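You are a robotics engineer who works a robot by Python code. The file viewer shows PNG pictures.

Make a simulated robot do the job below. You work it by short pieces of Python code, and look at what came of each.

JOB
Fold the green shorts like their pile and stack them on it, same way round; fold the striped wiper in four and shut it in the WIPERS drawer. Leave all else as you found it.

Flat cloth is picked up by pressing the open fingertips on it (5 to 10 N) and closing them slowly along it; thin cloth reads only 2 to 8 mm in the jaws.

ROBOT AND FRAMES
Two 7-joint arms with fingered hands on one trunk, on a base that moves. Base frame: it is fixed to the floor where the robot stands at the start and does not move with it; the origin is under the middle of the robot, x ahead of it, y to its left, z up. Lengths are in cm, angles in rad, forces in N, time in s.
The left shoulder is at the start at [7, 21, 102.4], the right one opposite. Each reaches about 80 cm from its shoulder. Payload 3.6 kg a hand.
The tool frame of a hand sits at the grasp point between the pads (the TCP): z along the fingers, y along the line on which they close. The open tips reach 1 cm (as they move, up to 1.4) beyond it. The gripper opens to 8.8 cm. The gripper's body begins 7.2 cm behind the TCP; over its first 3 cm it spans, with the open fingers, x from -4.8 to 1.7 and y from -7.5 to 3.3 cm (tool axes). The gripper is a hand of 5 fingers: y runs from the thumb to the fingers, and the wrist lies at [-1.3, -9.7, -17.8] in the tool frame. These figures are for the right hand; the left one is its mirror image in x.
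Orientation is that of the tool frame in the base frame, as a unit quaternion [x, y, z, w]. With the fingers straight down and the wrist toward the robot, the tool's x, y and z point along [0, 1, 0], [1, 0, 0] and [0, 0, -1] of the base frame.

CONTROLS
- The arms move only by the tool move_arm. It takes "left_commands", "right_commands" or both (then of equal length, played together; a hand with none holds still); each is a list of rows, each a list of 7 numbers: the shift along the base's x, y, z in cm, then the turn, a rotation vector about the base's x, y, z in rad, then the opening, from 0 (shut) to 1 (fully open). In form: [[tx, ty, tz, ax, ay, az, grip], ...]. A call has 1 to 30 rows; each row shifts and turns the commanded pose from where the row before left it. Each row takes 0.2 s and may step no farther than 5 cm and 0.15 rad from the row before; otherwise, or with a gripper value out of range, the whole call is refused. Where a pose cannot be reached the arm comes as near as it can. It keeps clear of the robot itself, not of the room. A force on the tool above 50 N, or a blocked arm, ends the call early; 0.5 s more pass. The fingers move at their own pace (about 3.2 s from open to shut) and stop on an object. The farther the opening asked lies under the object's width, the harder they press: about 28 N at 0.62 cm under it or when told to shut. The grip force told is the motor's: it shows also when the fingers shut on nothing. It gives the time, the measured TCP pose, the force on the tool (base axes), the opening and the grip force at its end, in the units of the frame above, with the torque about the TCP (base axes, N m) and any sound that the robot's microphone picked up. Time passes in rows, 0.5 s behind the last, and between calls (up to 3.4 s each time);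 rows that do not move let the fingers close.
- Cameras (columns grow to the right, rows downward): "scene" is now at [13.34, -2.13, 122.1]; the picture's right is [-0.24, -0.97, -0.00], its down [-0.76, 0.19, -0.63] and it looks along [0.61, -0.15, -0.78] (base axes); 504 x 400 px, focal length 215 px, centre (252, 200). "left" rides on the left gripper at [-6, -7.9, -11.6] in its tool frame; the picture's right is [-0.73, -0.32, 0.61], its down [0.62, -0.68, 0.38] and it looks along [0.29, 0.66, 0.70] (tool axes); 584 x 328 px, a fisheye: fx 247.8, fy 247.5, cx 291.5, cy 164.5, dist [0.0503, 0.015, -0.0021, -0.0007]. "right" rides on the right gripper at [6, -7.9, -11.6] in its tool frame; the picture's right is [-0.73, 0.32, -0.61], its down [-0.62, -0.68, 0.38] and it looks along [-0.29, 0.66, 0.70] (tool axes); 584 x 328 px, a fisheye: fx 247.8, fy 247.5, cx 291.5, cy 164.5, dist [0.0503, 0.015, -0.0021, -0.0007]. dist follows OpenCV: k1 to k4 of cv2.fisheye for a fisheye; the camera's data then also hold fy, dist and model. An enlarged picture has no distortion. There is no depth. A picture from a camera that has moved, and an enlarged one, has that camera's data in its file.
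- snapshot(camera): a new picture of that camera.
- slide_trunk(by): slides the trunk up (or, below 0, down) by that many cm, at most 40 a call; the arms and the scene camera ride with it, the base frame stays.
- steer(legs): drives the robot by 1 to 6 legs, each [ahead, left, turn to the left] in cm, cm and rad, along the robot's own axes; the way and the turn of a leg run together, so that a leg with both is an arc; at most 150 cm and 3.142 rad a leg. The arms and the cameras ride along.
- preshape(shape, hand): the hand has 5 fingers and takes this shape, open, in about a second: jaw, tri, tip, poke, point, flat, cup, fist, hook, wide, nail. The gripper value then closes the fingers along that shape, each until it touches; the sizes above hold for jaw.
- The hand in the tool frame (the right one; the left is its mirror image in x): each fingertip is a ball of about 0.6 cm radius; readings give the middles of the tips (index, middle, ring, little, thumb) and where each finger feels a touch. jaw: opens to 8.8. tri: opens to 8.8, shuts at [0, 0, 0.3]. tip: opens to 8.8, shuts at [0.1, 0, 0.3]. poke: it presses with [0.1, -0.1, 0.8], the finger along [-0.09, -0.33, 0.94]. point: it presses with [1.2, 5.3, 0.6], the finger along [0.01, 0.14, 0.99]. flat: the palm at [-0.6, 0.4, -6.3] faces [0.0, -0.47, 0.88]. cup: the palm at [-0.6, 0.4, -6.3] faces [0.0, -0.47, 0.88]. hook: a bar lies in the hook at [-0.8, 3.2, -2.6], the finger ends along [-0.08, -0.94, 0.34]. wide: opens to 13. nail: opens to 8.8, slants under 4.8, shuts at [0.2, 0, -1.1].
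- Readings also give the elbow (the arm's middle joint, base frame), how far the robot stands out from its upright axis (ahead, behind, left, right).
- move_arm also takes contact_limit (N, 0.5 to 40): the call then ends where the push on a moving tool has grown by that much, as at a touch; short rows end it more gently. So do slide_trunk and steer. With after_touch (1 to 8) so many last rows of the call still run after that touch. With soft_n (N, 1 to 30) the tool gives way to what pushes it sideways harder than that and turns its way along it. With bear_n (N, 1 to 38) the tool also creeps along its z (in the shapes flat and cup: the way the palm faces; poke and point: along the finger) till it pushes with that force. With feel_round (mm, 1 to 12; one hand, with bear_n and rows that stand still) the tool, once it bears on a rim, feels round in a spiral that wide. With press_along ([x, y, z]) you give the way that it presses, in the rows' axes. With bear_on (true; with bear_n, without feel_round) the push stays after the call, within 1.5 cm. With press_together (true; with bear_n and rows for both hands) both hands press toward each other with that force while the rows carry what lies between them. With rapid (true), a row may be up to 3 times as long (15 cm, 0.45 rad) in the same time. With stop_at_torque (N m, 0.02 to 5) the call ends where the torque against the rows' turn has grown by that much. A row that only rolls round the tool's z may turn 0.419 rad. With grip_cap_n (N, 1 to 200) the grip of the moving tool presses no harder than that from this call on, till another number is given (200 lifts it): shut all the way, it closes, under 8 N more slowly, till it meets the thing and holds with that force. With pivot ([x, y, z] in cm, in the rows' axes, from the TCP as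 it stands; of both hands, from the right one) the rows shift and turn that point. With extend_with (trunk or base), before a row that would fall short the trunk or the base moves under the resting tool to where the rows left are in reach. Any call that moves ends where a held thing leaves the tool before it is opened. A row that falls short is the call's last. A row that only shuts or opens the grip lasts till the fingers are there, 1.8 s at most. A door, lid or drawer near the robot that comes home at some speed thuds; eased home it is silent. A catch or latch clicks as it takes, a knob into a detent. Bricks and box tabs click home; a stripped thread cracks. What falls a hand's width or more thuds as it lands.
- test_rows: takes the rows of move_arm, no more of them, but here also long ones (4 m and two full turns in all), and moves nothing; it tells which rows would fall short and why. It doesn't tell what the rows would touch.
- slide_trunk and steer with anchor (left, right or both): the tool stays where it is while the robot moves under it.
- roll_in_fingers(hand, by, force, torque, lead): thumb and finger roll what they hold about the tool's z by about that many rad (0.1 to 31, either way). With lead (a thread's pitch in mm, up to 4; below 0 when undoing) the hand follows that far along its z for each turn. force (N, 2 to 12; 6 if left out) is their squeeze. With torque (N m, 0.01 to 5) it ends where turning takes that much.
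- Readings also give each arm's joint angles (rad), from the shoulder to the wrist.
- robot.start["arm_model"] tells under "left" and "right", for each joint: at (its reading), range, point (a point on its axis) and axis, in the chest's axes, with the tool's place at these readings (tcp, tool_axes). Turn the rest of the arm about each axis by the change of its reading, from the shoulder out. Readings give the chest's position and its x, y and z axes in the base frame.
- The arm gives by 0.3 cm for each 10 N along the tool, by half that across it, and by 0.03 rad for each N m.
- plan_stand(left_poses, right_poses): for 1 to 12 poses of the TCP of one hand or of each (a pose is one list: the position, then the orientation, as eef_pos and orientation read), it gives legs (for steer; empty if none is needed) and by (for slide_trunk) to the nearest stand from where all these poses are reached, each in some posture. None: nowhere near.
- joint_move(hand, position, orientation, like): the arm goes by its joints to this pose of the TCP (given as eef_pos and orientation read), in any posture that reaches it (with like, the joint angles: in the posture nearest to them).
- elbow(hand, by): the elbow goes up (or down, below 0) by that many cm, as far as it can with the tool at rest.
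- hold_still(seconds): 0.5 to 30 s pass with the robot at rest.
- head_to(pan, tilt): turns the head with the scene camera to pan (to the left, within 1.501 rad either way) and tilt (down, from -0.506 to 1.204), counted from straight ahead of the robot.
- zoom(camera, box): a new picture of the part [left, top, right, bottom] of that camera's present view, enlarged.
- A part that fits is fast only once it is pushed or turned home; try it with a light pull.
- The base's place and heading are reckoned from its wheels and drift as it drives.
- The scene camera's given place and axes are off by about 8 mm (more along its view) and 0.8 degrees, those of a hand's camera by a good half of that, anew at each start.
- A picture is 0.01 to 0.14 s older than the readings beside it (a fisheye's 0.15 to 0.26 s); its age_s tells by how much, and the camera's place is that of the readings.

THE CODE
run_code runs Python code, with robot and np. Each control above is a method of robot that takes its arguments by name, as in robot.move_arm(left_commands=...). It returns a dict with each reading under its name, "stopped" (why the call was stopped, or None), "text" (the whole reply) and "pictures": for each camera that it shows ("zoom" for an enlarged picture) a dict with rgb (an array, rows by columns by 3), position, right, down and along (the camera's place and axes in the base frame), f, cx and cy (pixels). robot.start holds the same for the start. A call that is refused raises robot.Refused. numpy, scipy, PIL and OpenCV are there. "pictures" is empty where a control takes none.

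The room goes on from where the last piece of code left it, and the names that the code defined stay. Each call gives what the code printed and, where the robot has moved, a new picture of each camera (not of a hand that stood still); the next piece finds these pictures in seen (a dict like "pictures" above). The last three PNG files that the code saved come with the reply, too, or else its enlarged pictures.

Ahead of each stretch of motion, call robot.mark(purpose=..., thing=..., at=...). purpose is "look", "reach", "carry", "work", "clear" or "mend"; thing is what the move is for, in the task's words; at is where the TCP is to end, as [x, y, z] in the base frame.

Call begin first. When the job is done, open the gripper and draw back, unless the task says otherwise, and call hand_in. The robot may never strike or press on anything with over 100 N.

Request:
begin()

```text
The code runs in /workdir/runs/start0.
t: 0.0
left_eef_pos: [57.17, 2.39, 83.23]
left_orientation: [0.706, 0.708, -0.001, -0.002]
left_force: [0.0, 0.0, 0.0]
left_wrist_torque: [0.0, 0.0, 0.0]
left_opening: 8.77
left_gripper_force: 0.0
left_shape: jaw
left_fingertips: [[-0.49, 4.85, 0.18], [0.91, 5.03, 0.34], [2.32, 5.02, 0.05], [3.56, 4.79, -1.62], [0.03, -5.06, 0.07]]
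left_joint angles: [1.784, 0.382, -1.878, 1.7, 1.077, -1.194, 1.48]
left_elbow: [36.0, 29.9, 107.8]
right_eef_pos: [44.32, -34.75, 93.21]
right_orientation: [0.707, 0.707, 0.0, -0.001]
right_force: [0.0, 0.0, 0.0]
right_wrist_torque: [0.0, 0.0, 0.0]
right_opening: 8.77
right_gripper_force: 0.0
right_shape: jaw
right_fingertips: [[0.44, 4.97, 0.23], [-0.93, 5.01, 0.35], [-2.31, 5.03, -0.1], [-3.63, 4.82, -1.63], [-0.06, -5.04, 0.07]]
right_joint angles: [2.498, 1.527, -2.203, 2.199, 1.368, -1.281, 0.698]
right_elbow: [10.6, -51.6, 104.3]
trunk travel left (down, up): [-56.0, 38.0]
robot x, y, heading: [0.28, -0.08, -0.004]
stands out: [64.0, 27.0, 36.0, 58.0]
chest position: [0.26, -0.12, 102.39]
chest axes: [[1.0, 0.0, -0.0026], [0.0, 1.0, 0.0012], [0.0026, -0.0012, 1.0]]
head pan, tilt: [-0.241, 0.888]
at 0 s; pictures: scene, right, left
```

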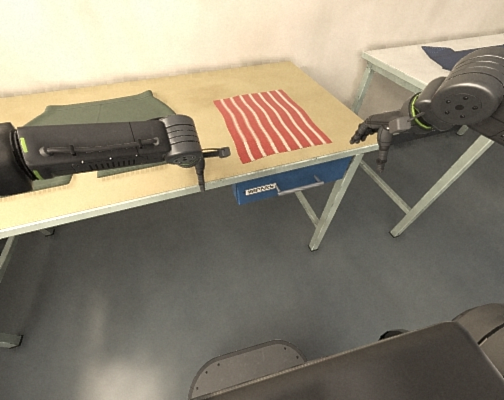

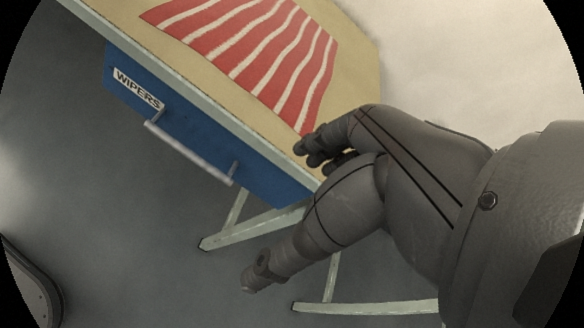

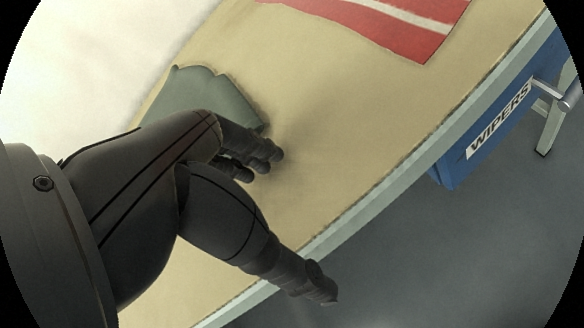

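```python
import numpy as np, cv2, json
from PIL import Image
S=robot.start
print(S.keys())
for k,v in S['pictures'].items():
    print(k,{a:b for a,b in v.items() if a!='rgb'})
print(S['arm_model'])
z1=robot.zoom(camera='scene',box=[0,50,252,250])
z2=robot.zoom(camera='scene',box=[190,60,390,220])
z3=robot.zoom(camera='scene',box=[340,10,504,140])
print({a:b for a,b in z1['pictures']['zoom'].items() if a!='rgb'}, z1['pictures']['zoom']['rgb'].shape)
```

```text
dict_keys(['stopped', 'text', 't', 'left_eef_pos', 'left_orientation', 'left_force', 'left_wrist_torque', 'left_opening', 'left_gripper_force', 'left_shape', 'left_fingertips', 'left_joint angles', 'left_elbow', 'right_eef_pos', 'right_orientation', 'right_force', 'right_wrist_torque', 'right_opening', 'right_gripper_force', 'right_shape', 'right_fingertips', 'right_joint angles', 'right_elbow', 'trunk travel left (down, up)', 'robot x, y, heading', 'stands out', 'chest position', 'chest axes', 'head pan, tilt', 'pictures', 'arm_model'])
scene {'position': array([ 13.34,  -2.13, 122.1 ]), 'right': array([-2.392e-01, -9.710e-01, -6.000e-04]), 'down': array([-0.7554,  0.1865, -0.6281]), 'along': array([ 0.61  , -0.1498, -0.7781]), 'f': 215.3, 'cx': 252.0, 'cy': 200.0, 'age_s': 0.035}
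right {'position': array([ 36.48, -28.74, 104.77]), 'right': array([ 0.324 , -0.7269,  0.6054]), 'down': array([-0.6823, -0.6228, -0.3827]), 'along': array([ 0.6553, -0.2891, -0.6978]), 'f': 247.8, 'cx': 291.5, 'cy': 164.5, 'fy': 247.5, 'dist': array([ 0.0503,  0.015 , -0.0021, -0.0007]), 'model': 'fisheye', 'age_s': 0.202}
left {'position': array([49.31, -3.69, 94.89]), 'right': array([-0.324 , -0.7254, -0.6073]), 'down': array([-0.684 ,  0.6231, -0.3793]), 'along': array([ 0.6535,  0.2925, -0.6981]), 'f': 247.8, 'cx': 291.5, 'cy': 164.5, 'fy': 247.5, 'dist': array([ 0.0503,  0.015 , -0.0021, -0.0007]), 'model': 'fisheye', 'age_s': 0.249}
{'left': {'at': [1.78373, 0.38275, -1.87745, 1.70013, 1.07687, -1.19398, 1.47952], 'range': [[-1.15192, 2.96706], [-0.40143, 2.56563], [-2.56563, 2.56563], [0.03491, 2.51327], [-2.86234, 2.86234], [-1.41372, 1.41372], [-3.00197, 3.00197]], 'point': [[6.74, 14.36, 0.01], [6.74, 21.15, 0.01], [15.08, 24.59, 1.83], [35.74, 30.04, 5.44], [41.23, 22.16, 3.68], [47.01, 3.84, -1.1], [50.33, 3.84, -5.48]], 'axis': [[0.0, -1.0, 0.0012], [-0.2139, 0.0012, 0.9769], [-0.9062, -0.3737, -0.1979], [0.0937, 0.2789, -0.9557], [-0.292, 0.9254, 0.2414], [-0.7936, -0.0935, -0.6012], [-0.6038, -0.0009, 0.7971]], 'slides': [False, False, False, False, False, False, False], 'tcp': [56.75, 2.59, -18.85], 'tool_axes': [[-0.0024, 1.0, -0.0007], [1.0, 0.0024, 0.0025], [0.0025, -0.0007, -1.0]]}, 'right': {'at': [2.49757, 1.52646, -2.20208, 2.19964, 1.36834, -1.2802, 0.69848], 'range': [[-1.15192, 2.96706], [-0.40143, 2.56563], [-2.56563, 2.56563], [0.03491, 2.51327], [-2.86234, 2.86234], [-1.41372, 1.41372], [-3.00197, 3.00197]], 'point': [[6.74, -14.11, 0.05], [6.74, -20.9, 0.06], [6.98, -30.1, 0.4], [10.33, -51.44, 2.04], [19.09, -47.99, 4.63], [34.08, -35.77,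 8.89], [37.41, -35.77, 4.52]], 'axis': [[0.0, -1.0, 0.0012], [0.8012, -0.0007, -0.5984], [0.0266, -0.999, 0.0368], [-0.2939, 0.0274, 0.9554], [0.7571, 0.6168, 0.2152], [0.5124, -0.7651, 0.39], [0.6052, -0.0005, -0.7961]], 'slides': [False, False, False, False, False, False, False], 'tcp': [43.84, -34.53, -8.85], 'tool_axes': [[-0.0007, 1.0, -0.0012], [1.0, 0.0007, 0.0042], [0.0042, -0.0011, -1.0]]}}
{'position': array([ 13.34,  -2.13, 122.1 ]), 'right': array([-2.392e-01, -9.710e-01, -6.000e-04]), 'down': array([-0.7554,  0.1865, -0.6281]), 'along': array([ 0.61  , -0.1498, -0.7781]), 'f': 430.5, 'cx': 504.0, 'cy': 300.0, 'age_s': 0.035} (400, 504, 3)
at 0 s; pictures: 002_zoom.png, 003_zoom.png, 004_zoom.png
```

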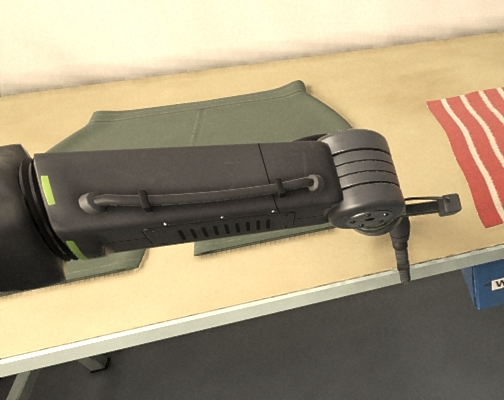

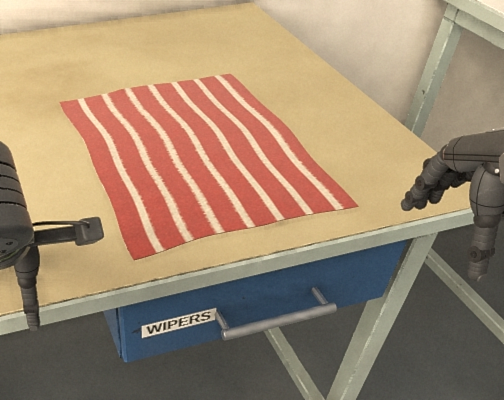

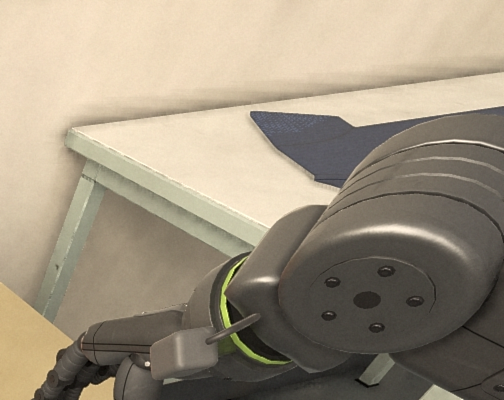

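```python
start_pics=dict(S['pictures'])
robot.mark(purpose='look',thing='pile of shorts',at=[57.17,2.39,83.23])
r=robot.head_to(pan=0.55,tilt=0.75)
print(r['text'])
```

```text
t: 1.5
left_eef_pos: [57.19, 2.42, 83.26]
left_orientation: [0.706, 0.708, 0.0, -0.002]
left_force: [0.2, 0.1, -0.2]
left_wrist_torque: [-0.01, 0.01, -0.01]
left_opening: 8.77
left_gripper_force: 0.0
left_shape: jaw
left_fingertips: [[-0.49, 4.85, 0.18], [0.91, 5.03, 0.34], [2.32, 5.02, 0.05], [3.56, 4.79, -1.62], [0.03, -5.06, 0.07]]
left_joint angles: [1.784, 0.382, -1.878, 1.698, 1.079, -1.194, 1.477]
left_elbow: [36.0, 29.9, 107.8]
right_eef_pos: [44.33, -34.75, 93.23]
right_orientation: [0.707, 0.707, 0.0, -0.001]
right_force: [0.1, 0.0, 0.0]
right_wrist_torque: [0.0, 0.01, 0.0]
right_opening: 8.77
right_gripper_force: 0.1
right_shape: jaw
right_fingertips: [[0.44, 4.97, 0.23], [-0.93, 5.01, 0.35], [-2.31, 5.03, -0.1], [-3.63, 4.82, -1.63], [-0.06, -5.04, 0.07]]
right_joint angles: [2.498, 1.525, -2.201, 2.197, 1.37, -1.279, 0.698]
right_elbow: [10.6, -51.6, 104.4]
trunk travel left (down, up): [-56.0, 38.0]
robot x, y, heading: [0.28, -0.08, -0.004]
stands out: [64.0, 27.0, 36.0, 58.0]
chest position: [0.26, -0.12, 102.39]
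chest axes: [[1.0, 0.0, -0.0025], [0.0, 1.0, 0.0012], [0.0025, -0.0012, 1.0]]
head pan, tilt: [0.55, 0.752]
at 2 s; pictures: scene
```

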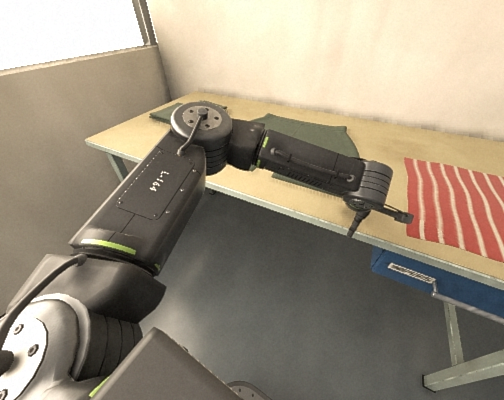

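```python
from scipy.spatial.transform import Rotation as Rot
def ray(p,u,v):
    if p.get('model')=='fisheye':
        K=np.array([[p['f'],0,p['cx']],[0,p['fy'],p['cy']],[0,0,1.]])
        x=(u-p['cx'])/p['f']; y=(v-p['cy'])/p['fy']
        td=np.hypot(x,y); th=td; k=p['dist']
        for i in range(20):
            f=th*(1+k[0]*th**2+k[1]*th**4+k[2]*th**6+k[3]*th**8)-td
            df=1+3*k[0]*th**2+5*k[1]*th**4+7*k[2]*th**6+9*k[3]*th**8
            th-=f/df
        d=np.array([x/td*np.sin(th),y/td*np.sin(th),np.cos(th)]) if td>1e-9 else np.array([0,0,1.])
    else:
        d=np.array([(u-p['cx'])/p['f'],(v-p['cy'])/p['f'],1.])
    w=d[0]*np.array(p['right'])+d[1]*np.array(p['down'])+d[2]*np.array(p['along'])
    return np.array(p['position'],float),w/np.linalg.norm(w)
def onz(p,u,v,z):
    o,d=ray(p,u,v); return o+d*(z-o[2])/d[2]
def proj(p,X):
    X=np.atleast_2d(np.array(X,float))-np.array(p['position'])
    x=X@np.array(p['right']);y=X@np.array(p['down']);z=X@np.array(p['along'])
    if p.get('model')=='fisheye':
        r=np.hypot(x,y);th=np.arctan2(r,z);k=p['dist']
        td=th*(1+k[0]*th**2+k[1]*th**4+k[2]*th**6+k[3]*th**8)
        r=np.maximum(r,1e-9)
        out=np.stack([p['cx']+p['f']*td*x/r,p['cy']+p['fy']*td*y/r],1)
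        out[th>1.5]=-1e4
        return out
    out=np.stack([p['cx']+p['f']*x/z,p['cy']+p['f']*y/z],1)
    out[z<=0]=-1e4
    return out
def tri(*obs):
    A=np.zeros((3,3));b=np.zeros(3);rs=[]
    for p,u,v in obs:
        o,d=ray(p,u,v);M=np.eye(3)-np.outer(d,d);A+=M;b+=M@o;rs.append((o,M))
    X=np.linalg.solve(A,b)
    return X.round(2),[round(float(np.linalg.norm(M@(X-o))),2) for o,M in rs]
def ortho(p,z,xr,yr,s=8,name=None,grid=10):
    # top view: up = +x, left = +y
    xs=np.arange(xr[1],xr[0],-1/s);ys=np.arange(yr[1],yr[0],-1/s)
    XX,YY=np.meshgrid(xs,ys,indexing='ij')
    uv=proj(p,np.stack([XX.ravel(),YY.ravel(),np.full(XX.size,z)],1)).astype(np.float32)
    im=cv2.remap(np.ascontiguousarray(p['rgb']),uv[:,0].reshape(XX.shape),uv[:,1].reshape(XX.shape),cv2.INTER_CUBIC)
    im=im.copy()
    if grid:
        ov=im.copy()
        for x in np.arange(np.ceil(xr[0]/grid)*grid,xr[1],grid):
            r=int(round((xr[1]-x)*s));cv2.line(ov,(0,r),(im.shape[1],r),(0,255,255),1)
        for y in np.arange(np.ceil(yr[0]/grid)*grid,yr[1],grid):
            c=int(round((yr[1]-y)*s));cv2.line(ov,(c,0),(c,im.shape[0]),(0,255,255),1)
        im=cv2.addWeighted(im,0.75,ov,0.25,0)
        for x in np.arange(np.ceil(xr[0]/grid)*grid,xr[1],grid):
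            r=int(round((xr[1]-x)*s));cv2.putText(im,str(int(x)),(2,r-2),0,0.4,(0,0,255),1)
        for y in np.arange(np.ceil(yr[0]/grid)*grid,yr[1],grid):
            c=int(round((yr[1]-y)*s));cv2.putText(im,str(int(y)),(c+2,12),0,0.4,(0,0,255),1)
    if name: Image.fromarray(im).save(name)
    return im
sc0,L0,R0=start_pics['scene'],start_pics['left'],start_pics['right']
Z2=z2['pictures']['zoom']
print('wiper near-left',tri((Z2,134,260),(L0,424,65),(R0,138,16)))
print('wiper near-right',tri((Z2,358,206),(R0,303,138)))
print('wiper far-right',tri((Z2,231,73),(R0,338,42)))
print('handle left end',tri((Z2,222,336),(R0,147,123),(L0,561,107)))
print('handle right end',tri((Z2,336,307),(R0,232,183)))
print('drawer bottom left',tri((Z2,126,362),(R0,103,88),(L0,450,190)))
sc1=seen['scene']
z=robot.zoom(camera='scene',box=[130,70,256,170])
```

```text
wiper near-left (array([ 59.36, -10.04,  82.15]), [1.27, 0.75, 0.55])
wiper near-right (array([ 57.73, -36.24,  85.72]), [0.84, 0.84])
wiper far-right (array([ 93.92, -33.94,  84.74]), [0.58, 0.58])
handle left end (array([ 53.96, -19.77,  72.32]), [1.13, 0.79, 0.47])
handle right end (array([ 54.2 , -34.75,  73.28]), [1.06, 1.06])
drawer bottom left (array([56.95, -7.8 , 66.52]), [1.05, 0.58, 0.54])
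at 2 s; pictures: 007_zoom.png
```

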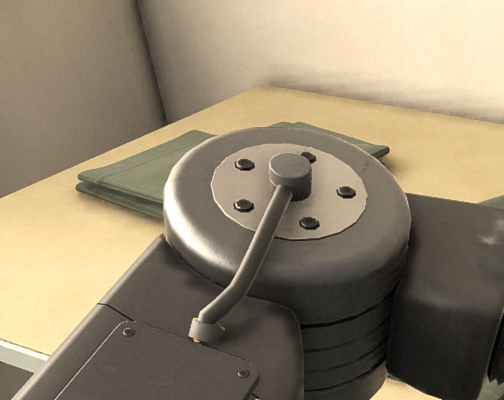

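```python
a=ortho(sc0,80,(30,130),(-70,110),s=5)
b=ortho(sc1,80,(30,130),(-70,110),s=5)
Image.fromarray(np.vstack([a,b])).save('o1.png')
Image.fromarray(cv2.resize(np.vstack([L0['rgb'],R0['rgb']]),None,fx=2,fy=2,interpolation=cv2.INTER_CUBIC)).save('o2.png')
```

```text
at 2 s; pictures: o1.png, o2.png
```

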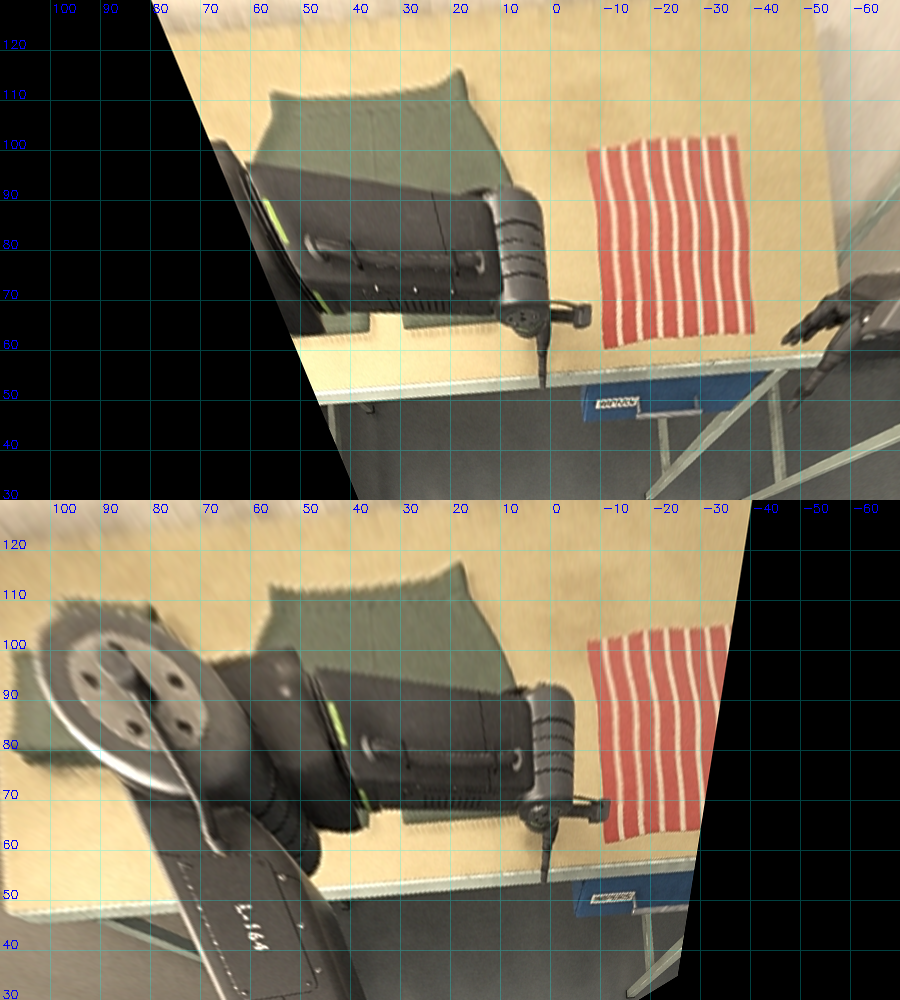

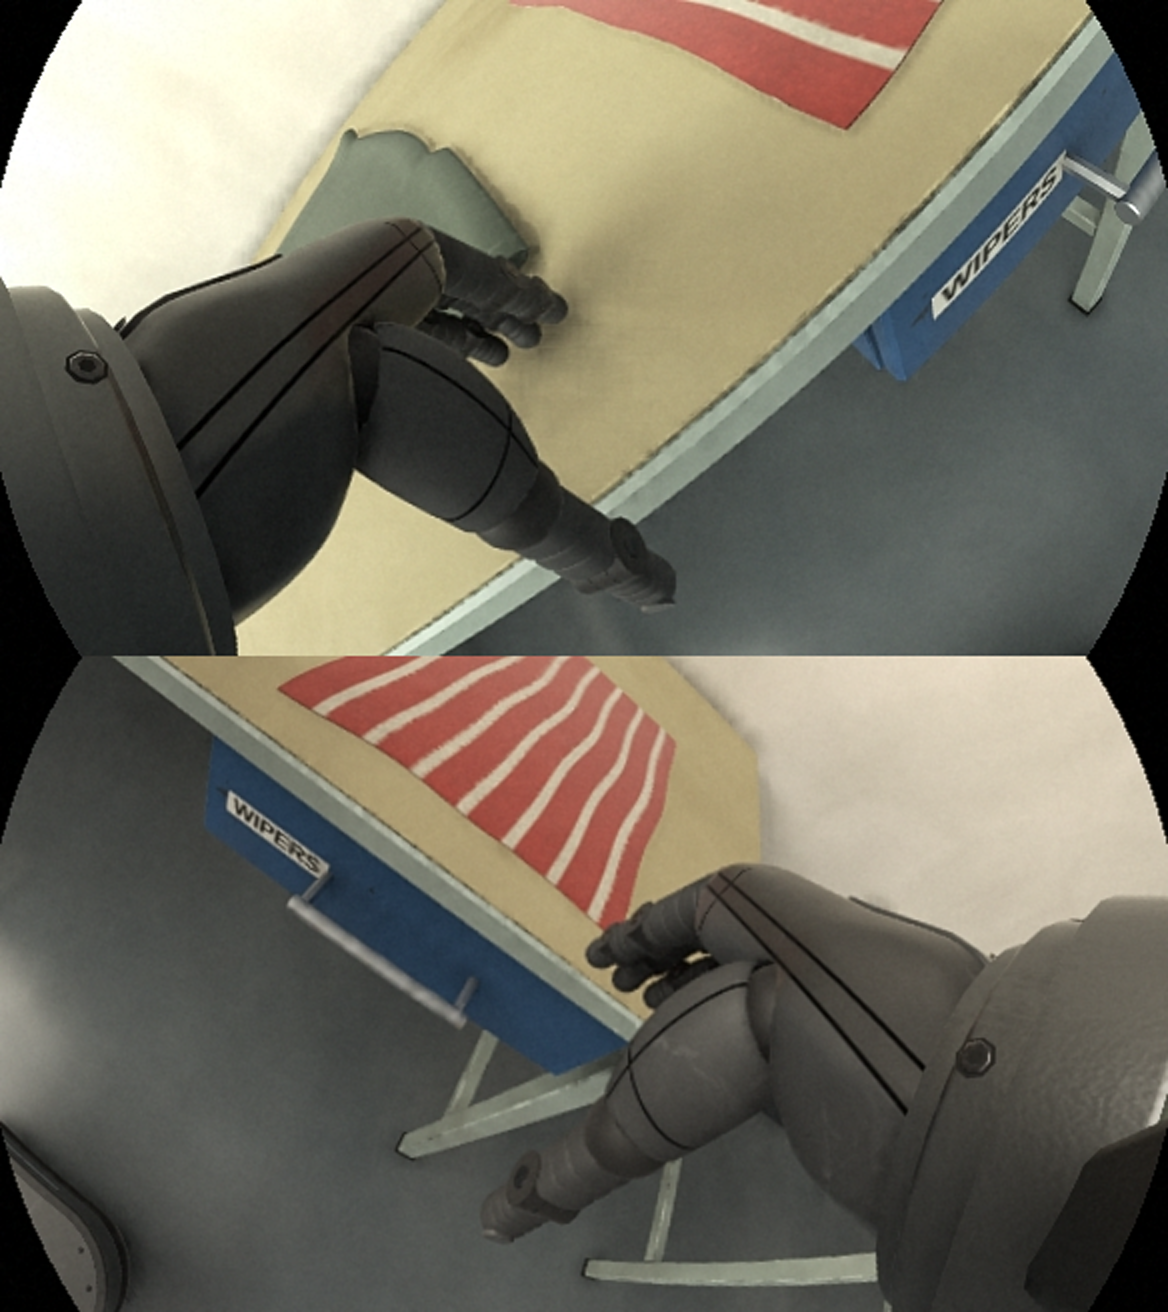

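```python
last={}
def upd(r):
    global last
    last=r; return r
def brief(r,hands=('left','right')):
    print('t',r['t'],'stopped',r['stopped'],'base',r['robot x, y, heading'],'chest',r['chest position'])
    for h in hands:
        print(' ',h,r[h+'_eef_pos'],r[h+'_orientation'],'F',r[h+'_force'],'open',r[h+'_opening'],'gf',r[h+'_gripper_force'],'elbow',r[h+'_elbow'])
    keys=set(S.keys())
    for k in r:
        if k not in keys: print('  ',k,r[k])
rows=[[-1,0.5,3,0,0,0,1],[-1.5,2,3.5,0,0,0,1],[-2,3.5,2.5,0,0,0,1],[-2,4.2,1,0,0,0,1]]+[[-1.5,4.5,0,0,0,0,1]]*5
print(np.sum(rows,0))
t=robot.test_rows(left_commands=rows); print(t['text'])
```

```text
[-14.   32.7  10.    0.    0.    0.    9. ]
every row is in reach
left fingertips at the last pose, as now bent (base frame): [[48.0, 34.7, 93.1], [48.1, 36.1, 93.0], [48.1, 37.5, 93.3], [47.9, 38.8, 94.9], [38.1, 35.2, 93.2]]
at 2 s; pictures: scene
```

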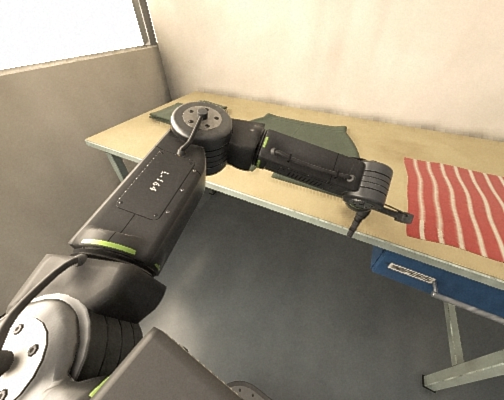

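```python
robot.mark(purpose='reach',thing='green shorts',at=[43.2,35.1,93.2])
r=upd(robot.move_arm(left_commands=rows)); brief(r)
sc2=r['pictures']['scene']; L2=r['pictures']['left']
Image.fromarray(cv2.resize(sc2['rgb'],None,fx=2,fy=2,interpolation=cv2.INTER_CUBIC)).save('a.png')
print(r['stands out'])
```

```text
t 4.9 stopped None base [0.28, -0.08, -0.004] chest [0.16, 0.01, 102.42]
  left [43.06, 35.27, 93.36] [0.706, 0.708, -0.001, -0.001] F [-0.4, -0.1, 0.0] open 8.77 gf 0.0 elbow [9.6, 51.7, 103.2]
  right [44.32, -34.65, 93.26] [0.707, 0.707, 0.0, -0.001] F [-0.3, -0.1, -0.1] open 8.77 gf 0.0 elbow [10.7, -51.6, 104.4]
   left joints allow a turn about the tool's z of [1.396, -0.175]
Traceback (most recent call last):
  File "code6", line 4, in <module>
    sc2=r['pictures']['scene']; L2=r['pictures']['left']
        ~~~~~~~~~~~~~^^^^^^^^^
KeyError: 'scene'
at 5 s; pictures: scene, left
```

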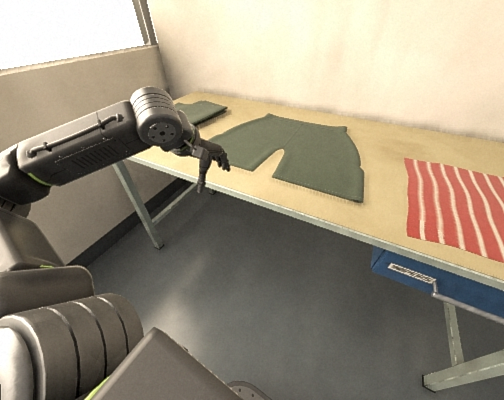

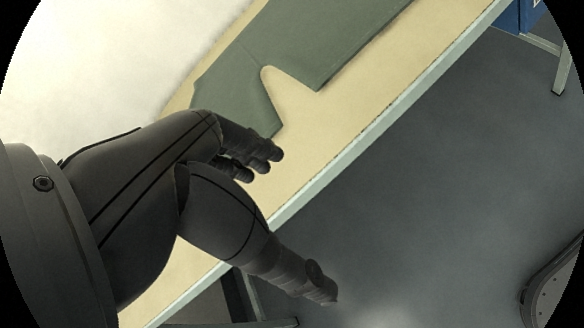

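```python
sc2=seen['scene']; L2=seen['left']
robot.mark(purpose='reach',thing='green shorts',at=[50,85,93])
r=upd(robot.steer(legs=[[10,48,0.085]])); brief(r)
r=upd(robot.head_to(pan=0.1,tilt=0.65)); brief(r)
print(r['stands out'])
```

```text
t 8.2 stopped None base [7.7, 46.8, 0.094] chest [7.86, 46.99, 102.42]
  left [47.42, 85.93, 93.36] [0.674, 0.739, -0.002, -0.002] F [-0.7, -0.1, 0.0] open 8.77 gf 0.1 elbow [12.6, 99.3, 103.3]
  right [54.98, 16.47, 93.27] [0.674, 0.738, -0.001, -0.001] F [0.0, 0.1, -0.1] open 8.77 gf 0.1 elbow [23.0, -3.5, 104.4]
t 9.5 stopped None base [7.7, 46.81, 0.094] chest [7.85, 46.96, 102.42]
  left [47.41, 85.9, 93.39] [0.674, 0.739, -0.001, -0.001] F [-0.5, -0.2, 0.4] open 8.77 gf 0.0 elbow [12.6, 99.3, 103.3]
  right [54.97, 16.44, 93.26] [0.674, 0.738, 0.0, -0.001] F [0.1, 0.0, -0.3] open 8.77 gf 0.1 elbow [23.0, -3.4, 104.4]
[51.0, 27.0, 58.0, 58.0]
at 9 s; pictures: scene, right, left
```

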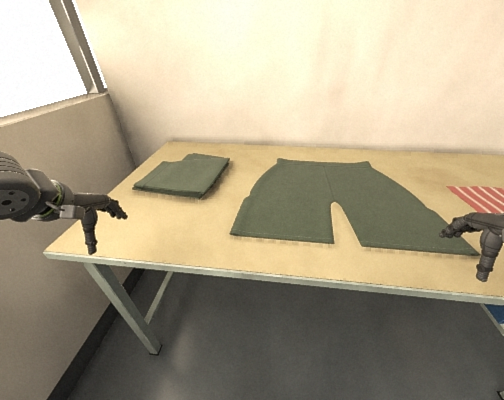

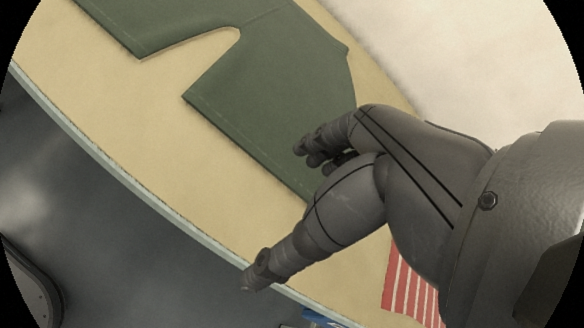

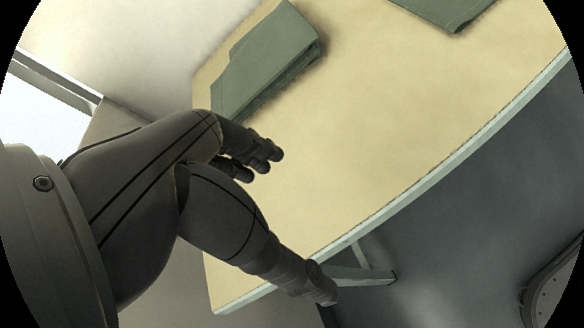

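```python
sc3,L3,R3=seen['scene'],seen['left'],seen['right']
zp=robot.zoom(camera='scene',box=[125,130,240,221])['pictures']['zoom']
zs=robot.zoom(camera='scene',box=[220,110,490,324])['pictures']['zoom']
zl=robot.zoom(camera='left',box=[185,0,345,130])['pictures']['zoom']
```

```text
at 9 s; pictures: 015_zoom.png, 016_zoom.png, 017_zoom.png
```

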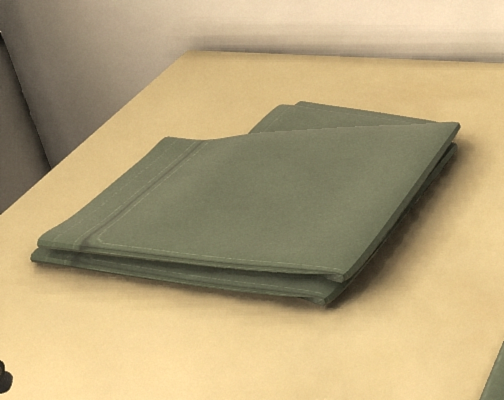

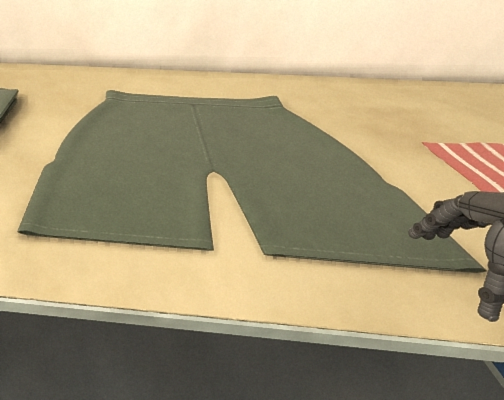

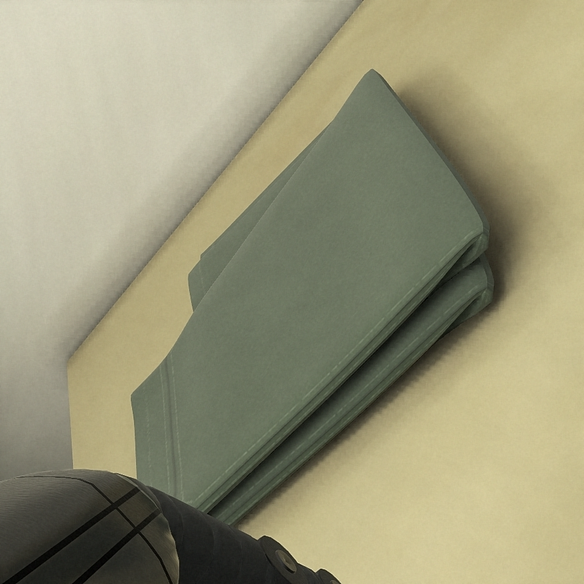

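```python
print('L hem outer',tri((zs,18,232),(L3,452,33)))
print('R leg inner hem',tri((zs,265,255),(R3,182,97)))
print('L leg inner hem',tri((zs,213,250),(R3,140,58)))
print('crotch',tri((zs,213,171),(R3,238,27)))
print('waist R',tri((zs,277,97),(R3,348,47)))
print('pile far right top',tri((zp,459,124),(zl,373,69)))
print('pile near right top',tri((zp,343,275),(zl,482,232)))
print('pile waist far top',tri((zp,166,137),(zl,132,393)))
print('pile hem far top',tri((zp,280,105),(zl,188,275)))
print('table far left',tri((zp,190,52),(zl,68,362)))
print('table near left',tri((sc3,43,253),(L3,213,311)))
print('old: R leg inner hem',tri((sc2,272,177),(L2,317,91)))
print('old: crotch',tri((sc2,283,149),(L2,262,66)))
```

```text
L hem outer (array([62.55, 63.21, 80.91]), [0.63, 0.63])
R leg inner hem (array([62.8 , 29.11, 82.94]), [0.6, 0.6])
L leg inner hem (array([62.42, 35.82, 82.97]), [0.63, 0.63])
crotch (array([79.39, 34.02, 83.7 ]), [0.51, 0.51])
waist R (array([103.9 ,  19.28,  86.13]), [0.3, 0.3])
pile far right top (array([104.83,  75.39,  82.88]), [1.15, 1.15])
pile near right top (array([78.14, 77.01, 82.76]), [0.98, 0.98])
pile waist far top (array([ 96.86, 103.09,  82.78]), [1.32, 1.32])
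pile hem far top (array([107.46,  96.03,  81.94]), [1.33, 1.33])
table far left (array([123.57, 115.88,  79.81]), [1.55, 1.55])
table near left (array([ 46.49, 107.76,  82.31]), [1.37, 1.37])
old: R leg inner hem (array([67.82, 30.09, 78.69]), [0.64, 0.64])
old: crotch (array([86.06, 35.06, 79.72]), [1.15, 1.15])
at 9 s; pictures: none, as the robot has not moved
```

```python
def Rq(q): return Rot.from_quat(q).as_matrix()
def tips(r,h):
    return np.array(r[h+'_eef_pos'])+np.array(r[h+'_fingertips'])@Rq(r[h+'_orientation']).T
def over(p,X,name=None,k=2,rad=None):
    im=cv2.resize(p['rgb'],None,fx=k,fy=k,interpolation=cv2.INTER_CUBIC)
    for (u,v) in proj(p,X):
        if abs(u)<5000: cv2.drawMarker(im,(int(round(u*k)),int(round(v*k))),(255,0,0),cv2.MARKER_CROSS,9,1)
    if name: Image.fromarray(im).save(name)
    return im
r3=last
zfl=robot.zoom(camera='scene',box=[60,180,160,260])['pictures']['zoom']
zfr=robot.zoom(camera='scene',box=[404,205,504,285])['pictures']['zoom']
a=over(zfl,tips(r3,'left'),k=1);b=over(zfr,tips(r3,'right'),k=1)
Image.fromarray(np.hstack([a,b])).save('a.png')
a=over(L3,tips(r3,'left'));b=over(R3,tips(r3,'right'))
Image.fromarray(np.vstack([a,b])).save('b.png')
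print(proj(zfl,tips(r3,'left')).round(1),proj(zfr,tips(r3,'right')).round(1))
print(proj(L3,tips(r3,'left')).round(1),proj(R3,tips(r3,'right')).round(1))
```

```text
[[279.7 158.9]
 [253.9 157. ]
 [221.4 150.2]
 [175.4 122.4]
 [105.  327.8]] [[192.2 124.5]
 [226.1 128.4]
 [268.6 122.5]
 [330.9 100.9]
 [392.6 338.2]]
[[278.1 154.8]
 [265.8 165.8]
 [250.8 175.7]
 [224.6 180.1]
 [326.4 287.1]] [[306.  154.3]
 [317.9 166.1]
 [334.3 174.9]
 [360.1 180.3]
 [257.9 288.3]]
at 9 s; pictures: a.png, b.png
```

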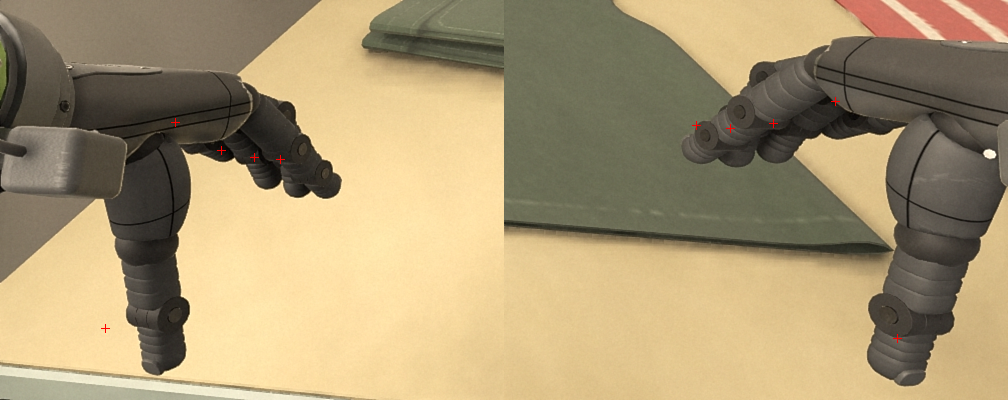

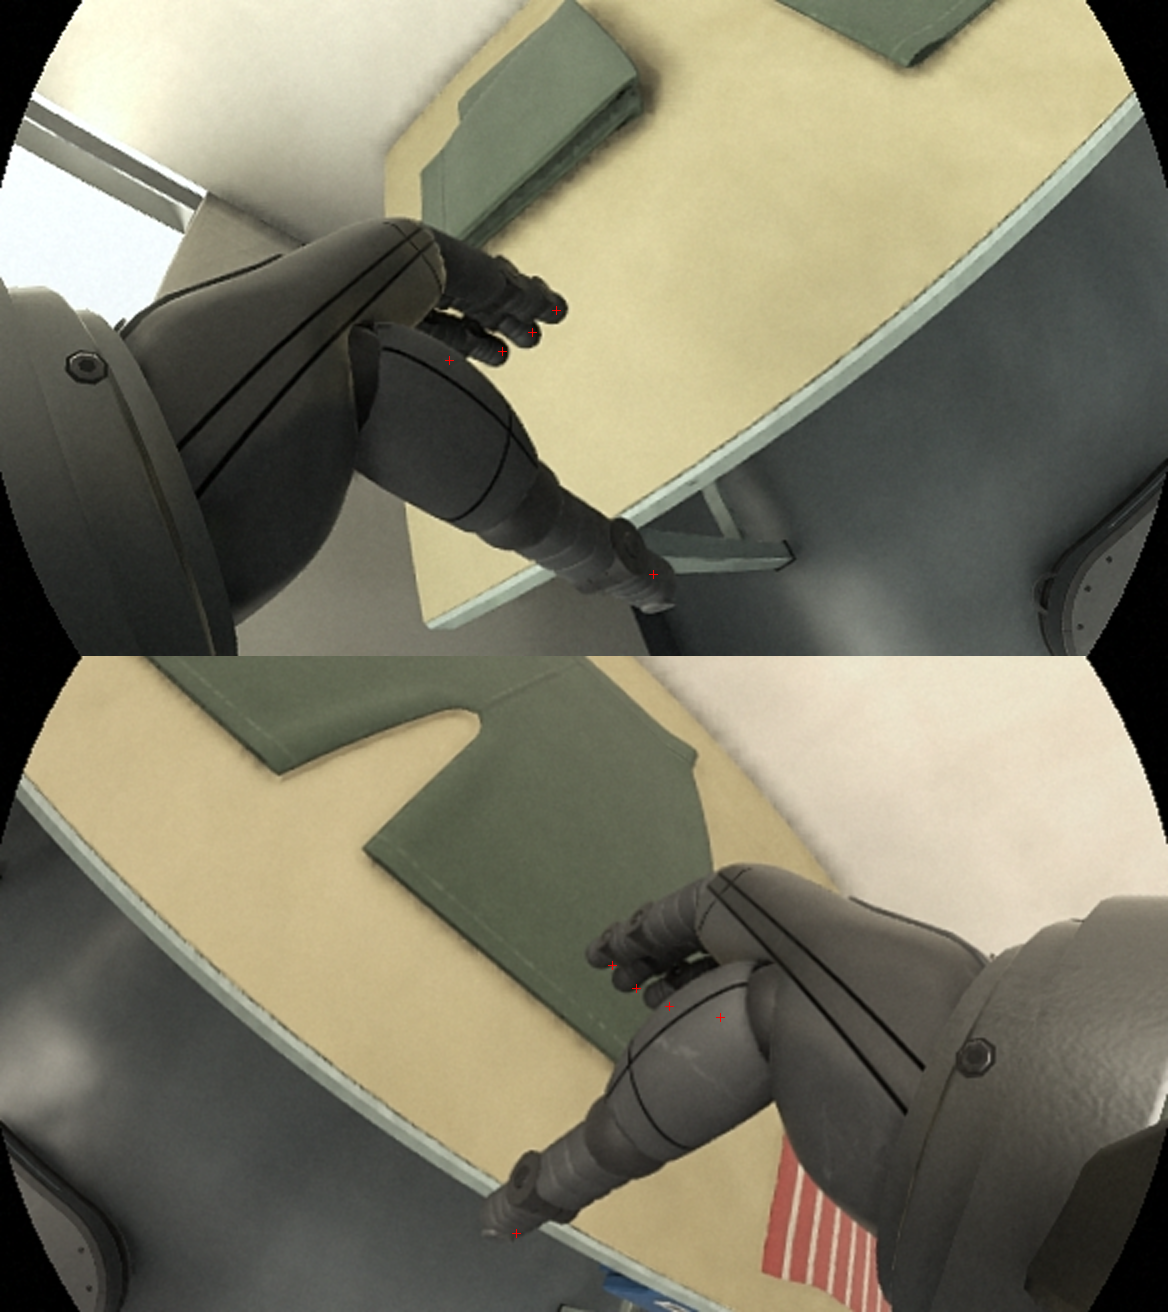

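```python
from scipy.optimize import least_squares
CAL={'scene':np.zeros(6),'left':np.zeros(6),'right':np.zeros(6)}
def fix(p,cam,c=None,odo=None):
    c=CAL[cam] if c is None else c
    A=np.stack([p['right'],p['down'],p['along']],1)
    q=dict(p); pos=np.array(p['position'])+A@c[:3]
    B=A@Rot.from_rotvec(c[3:]).as_matrix()
    if odo is not None:
        Rz=Rot.from_rotvec([0,0,odo[2]]).as_matrix(); pos=Rz@pos+np.array([odo[0],odo[1],0]); B=Rz@B
    q['position']=pos;q['right'],q['down'],q['along']=B[:,0],B[:,1],B[:,2]
    return q
tl,tr=tips(r3,'left'),tips(r3,'right'); tl0,tr0=tips(S,'left'),tips(S,'right')
known=[('scene',zfl,(327,184),tl[0],3),('scene',zfl,(295,185),tl[1],3),('scene',zfl,(266,176),tl[2],3),('scene',zfl,(163,355),tl[4],5),
('scene',zfr,(193,150),tr[0],3),('scene',zfr,(231,153),tr[1],3),('scene',zfr,(269,149),tr[2],3),('scene',zfr,(393,363),tr[4],5),
('scene',Z2,(408,204),tr0[0],3),('scene',Z2,(478,272),tr0[4],3),('scene',Z2,(32,320),tl0[4],3),
('left',L3,(276.5,154),tl[0],1.5),('left',L3,(263.5,166.5),tl[1],1.5),('left',L3,(246,175),tl[2],1.5),('left',L3,(327,292),tl[4],3),
('right',R3,(300.5,147.5),tr[0],1.5),('right',R3,(313.5,160.5),tr[1],1.5),('right',R3,(330,168.5),tr[2],1.5),('right',R3,(251,283),tr[4],3)]
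# (cam,pic,stand,u,v,sigma)
pts={
'LhemO':[('scene',zs,1,18,232,1.5),('left',L3,1,452,33,1.5)],
'RlegI':[('scene',zs,1,265,255,1.5),('right',R3,1,182,97,1),('scene',sc2,0,272,177,1),('left',L2,0,317,91,1)],
'LlegI':[('scene',zs,1,213,250,1.5),('right',R3,1,140,58,1),('left',L2,0,271,139,3),('scene',sc2,0,252,171,1)],
'waistR':[('scene',zs,1,277,97,1.5),('right',R3,1,348,47,1.5),('left',L0,0,176,65,2),('scene',sc2,0,346,127,1)],
'pileFR':[('scene',zp,1,459,124,2),('left',zl,1,373,69,2)],
'pileWF':[('scene',zp,1,166,137,2),('left',zl,1,132,393,2)],
'pileHF':[('scene',zp,1,280,105,2),('left',zl,1,188,275,3)],
'tabFL':[('scene',zp,1,188,52,4),('left',zl,1,68,362,4)],
'tabNL':[('scene',sc3,1,43,253,1),('left',L3,1,213,311,1),('scene',sc1,0,85,139,1)],
'wipNL':[('scene',Z2,0,134,260,1.5),('left',L0,0,424,65,1),('right',R0,0,138,16,1),('right',R3,1,381,308,1),('scene',sc1,0,407,236,1)],
'wipFR':[('scene',Z2,0,231,73,1.5),('right',R0,0,338,42,1)],
'wipFL':[('scene',Z2,0,60,102,1.5),('scene',zs,1,422,143,1.5),('scene',sc1,0,405,158,1)],
'hL':[('scene',Z2,0,222,336,2),('right',R0,0,147,123,1),('left',L0,0,564,105,2)],
'hR':[('scene',Z2,0,336,307,2),('right',R0,0,232,183,1)],
'drBL':[('scene',Z2,0,126,362,2),('right',R0,0,103,88,1.5),('left',L0,0,452,190,1.5)],
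'drBR':[('scene',Z2,0,382,296,2),('right',R0,0,278,209,1.5)],
}
ontable=['tabFL','tabNL','wipNL','wipFR','wipFL']
def BA():
    names=list(pts)
    X0=np.concatenate([tri(*[(o[1],o[3],o[4]) for o in pts[n]])[0] for n in names])
    def res(x):
        c={'scene':x[:6],'left':x[6:12],'right':x[12:18]};odo=x[18:21];zt=x[21]
        out=list(x[:6]/np.array([.6,.6,1.2,.012,.012,.012]))+list(x[6:12]/np.array([.35,.35,.6,.007,.007,.007]))+list(x[12:18]/np.array([.35,.35,.6,.007,.007,.007]))+list(odo/np.array([1.5,1.5,.02]))
        for cam,p,uv,X,s in known:
            out+=list((proj(fix(p,cam,c[cam]),X)[0]-uv)/s)
        for i,n in enumerate(names):
            X=x[22+3*i:25+3*i]
            for cam,p,st,u,v,s in pts[n]:
                out+=list((proj(fix(p,cam,c[cam],odo if st==0 else None),X)[0]-(u,v))/s)
            if n in ontable: out.append((X[2]-zt)/0.2)
        return np.array(out)
    sol=least_squares(res,np.concatenate([np.zeros(21),[81],X0]),loss='soft_l1')
    x=sol.x
    CAL['scene'],CAL['left'],CAL['right']=x[:6],x[6:12],x[12:18]
    print({k:v.round(3) for k,v in CAL.items()},'odo',x[18:21].round(3),'table',x[21].round(2),'rms',np.sqrt(np.mean(sol.fun**2)),np.abs(sol.fun).max())
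    for i,n in enumerate(names): print(n,x[22+3*i:25+3*i].round(1))
    return x
xb=BA(); ZT=xb[21]
a=ortho(fix(sc3,'scene'),ZT+0.5,(45,130),(-15,120),s=8,name='a.png')
b=ortho(fix(zp,'scene'),ZT+3.5,(65,120),(65,120),s=14,name='b.png',grid=5)
```

```text
{'scene': array([-5.710e-01, -1.035e+00, -1.268e+00,  4.000e-03, -8.000e-03,
        1.000e-03]), 'left': array([ 0.165,  0.056,  0.491,  0.002, -0.002,  0.001]), 'right': array([ 0.331,  0.302,  0.102, -0.008,  0.002,  0.004])} odo [-0.211 -1.095  0.   ] table 81.65 rms 0.6947567793183571 4.83204653075417
LhemO [61.9 64.2 82.2]
RlegI [64.2 29.  82. ]
LlegI [63.8 36.1 82. ]
waistR [113.2  17.4  83. ]
pileFR [103.6  76.   84.1]
pileWF [ 95.8 103.3  84.1]
pileHF [106.2  96.3  83.3]
tabFL [121.2 115.6  81.6]
tabNL [ 47.2 110.6  81.6]
wipNL [ 60.3 -11.   81.7]
wipFR [103.6 -37.3  81.7]
wipFL [100.7  -7.4  81.6]
hL [ 54.3 -20.9  72.4]
hR [ 55.1 -36.3  72.9]
drBL [57.4 -8.7 66.3]
drBR [ 60.  -47.4  67.3]
at 9 s; pictures: a.png, b.png
```

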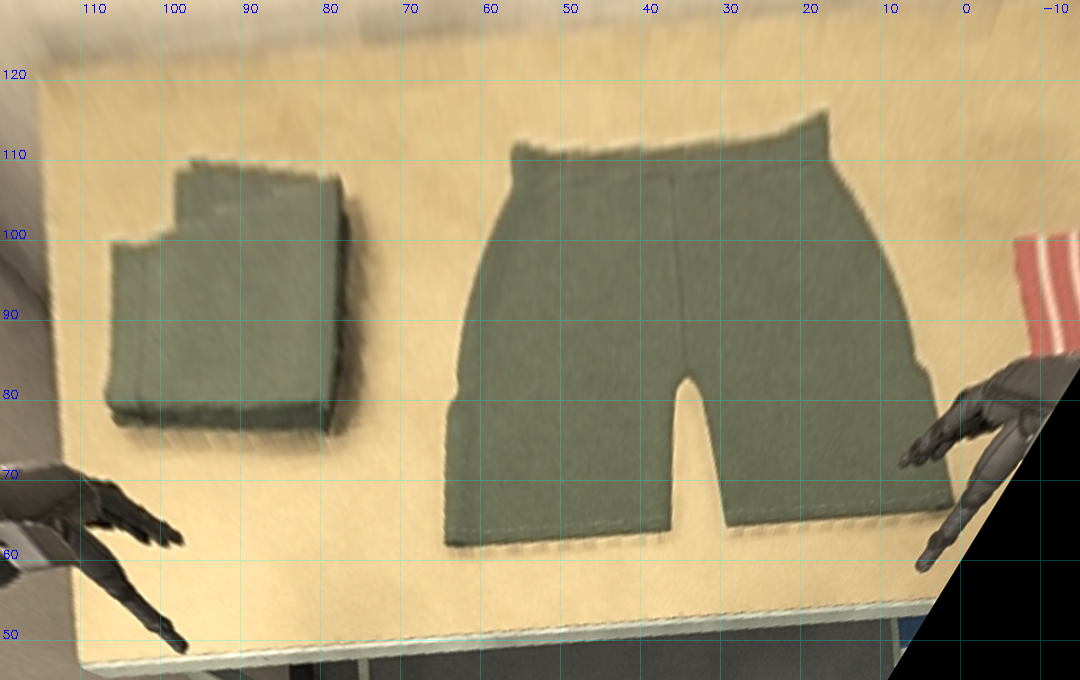

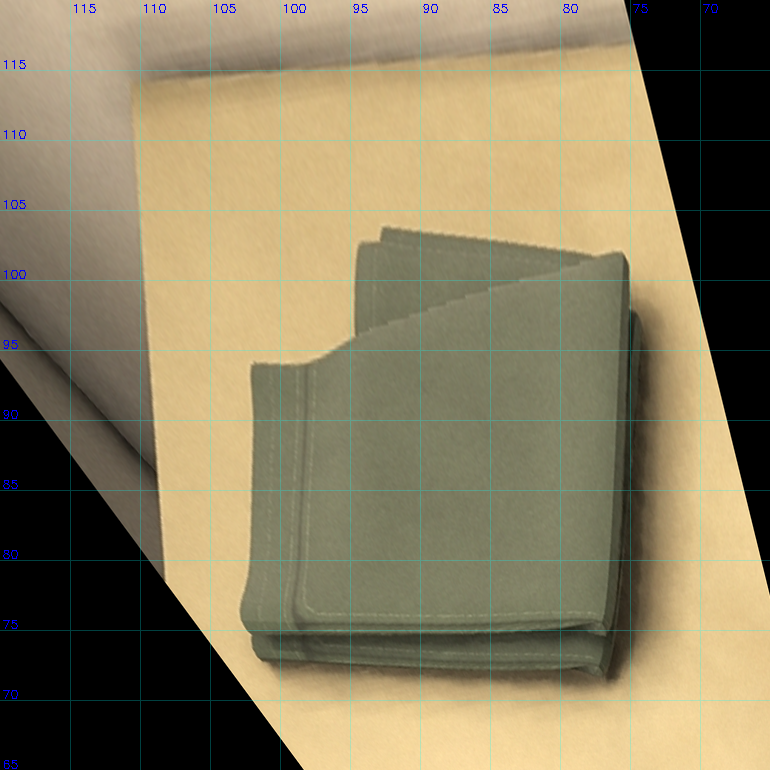

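```python
TH=0.078; O=np.array([64.1,32.6])
eu=np.array([np.cos(TH),np.sin(TH),0]);ev=np.array([-np.sin(TH),np.cos(TH),0]);ez=np.array([0,0,1.])
def W(u,v,h): return np.array([O[0],O[1],ZT])+u*eu+v*ev+h*ez
def UV(X):
    d=np.array(X)-np.array([O[0],O[1],ZT]); return np.array([d@eu,d@ev,d[2]])
R0m=np.array([[0,1,0],[1,0,0],[0,0,-1.]])
def ori(yaw,pitch=0,roll=0):
    # yaw about base z (0: thumb->fingers along +x); pitch about tool x, roll about tool y
    return Rot.from_rotvec([0,0,yaw])*Rot.from_matrix(R0m)*Rot.from_rotvec([pitch,0,0])*Rot.from_rotvec([0,roll,0])
def pose(X,R): return [float(a) for a in X]+[float(a) for a in R.as_quat()]
for u in (35,40,45,50,55,60,65):
    try:
        r=robot.plan_stand(left_poses=[pose(W(u,0,1),ori(TH))],right_poses=[pose(W(u,-30,1),ori(TH))])
        print(u,r['text'])
    except Exception as e: print(u,e)
for u in (45,50,55,60,65,70):
    r=robot.plan_stand(left_poses=[pose(W(u,0,1),ori(TH))])
    print(u,r['text'])
```

```text
35 legs: [[30.0, -22.5, 0.0]]
by: 0.0
40 legs: [[37.5, -15.0, 0.0]]
by: 0.0
45 legs: [[45.0, -15.0, 0.0]]
by: 0.0
50 legs: [[45.0, -22.5, 0.0]]
by: 0.0
55 legs: [[45.0, -37.5, 0.0]]
by: 0.0
60 legs: [[45.0, -30.0, 0.0]]
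by: 0.0
65 legs: None
by: None
45 legs: [[45.0, -15.0, 0.0]]
by: 0.0
50 legs: [[45.0, -22.5, 0.0]]
by: 0.0
55 legs: [[45.0, -37.5, 0.0]]
by: 0.0
60 legs: [[37.5, -30.0, 0.0], [0.0, 0.0, -0.524]]
by: 0.0
65 legs: [[37.5, -30.0, 0.0], [0.0, 0.0, -0.524]]
by: 0.0
70 legs: None
by: None
at 9 s; pictures: scene
```

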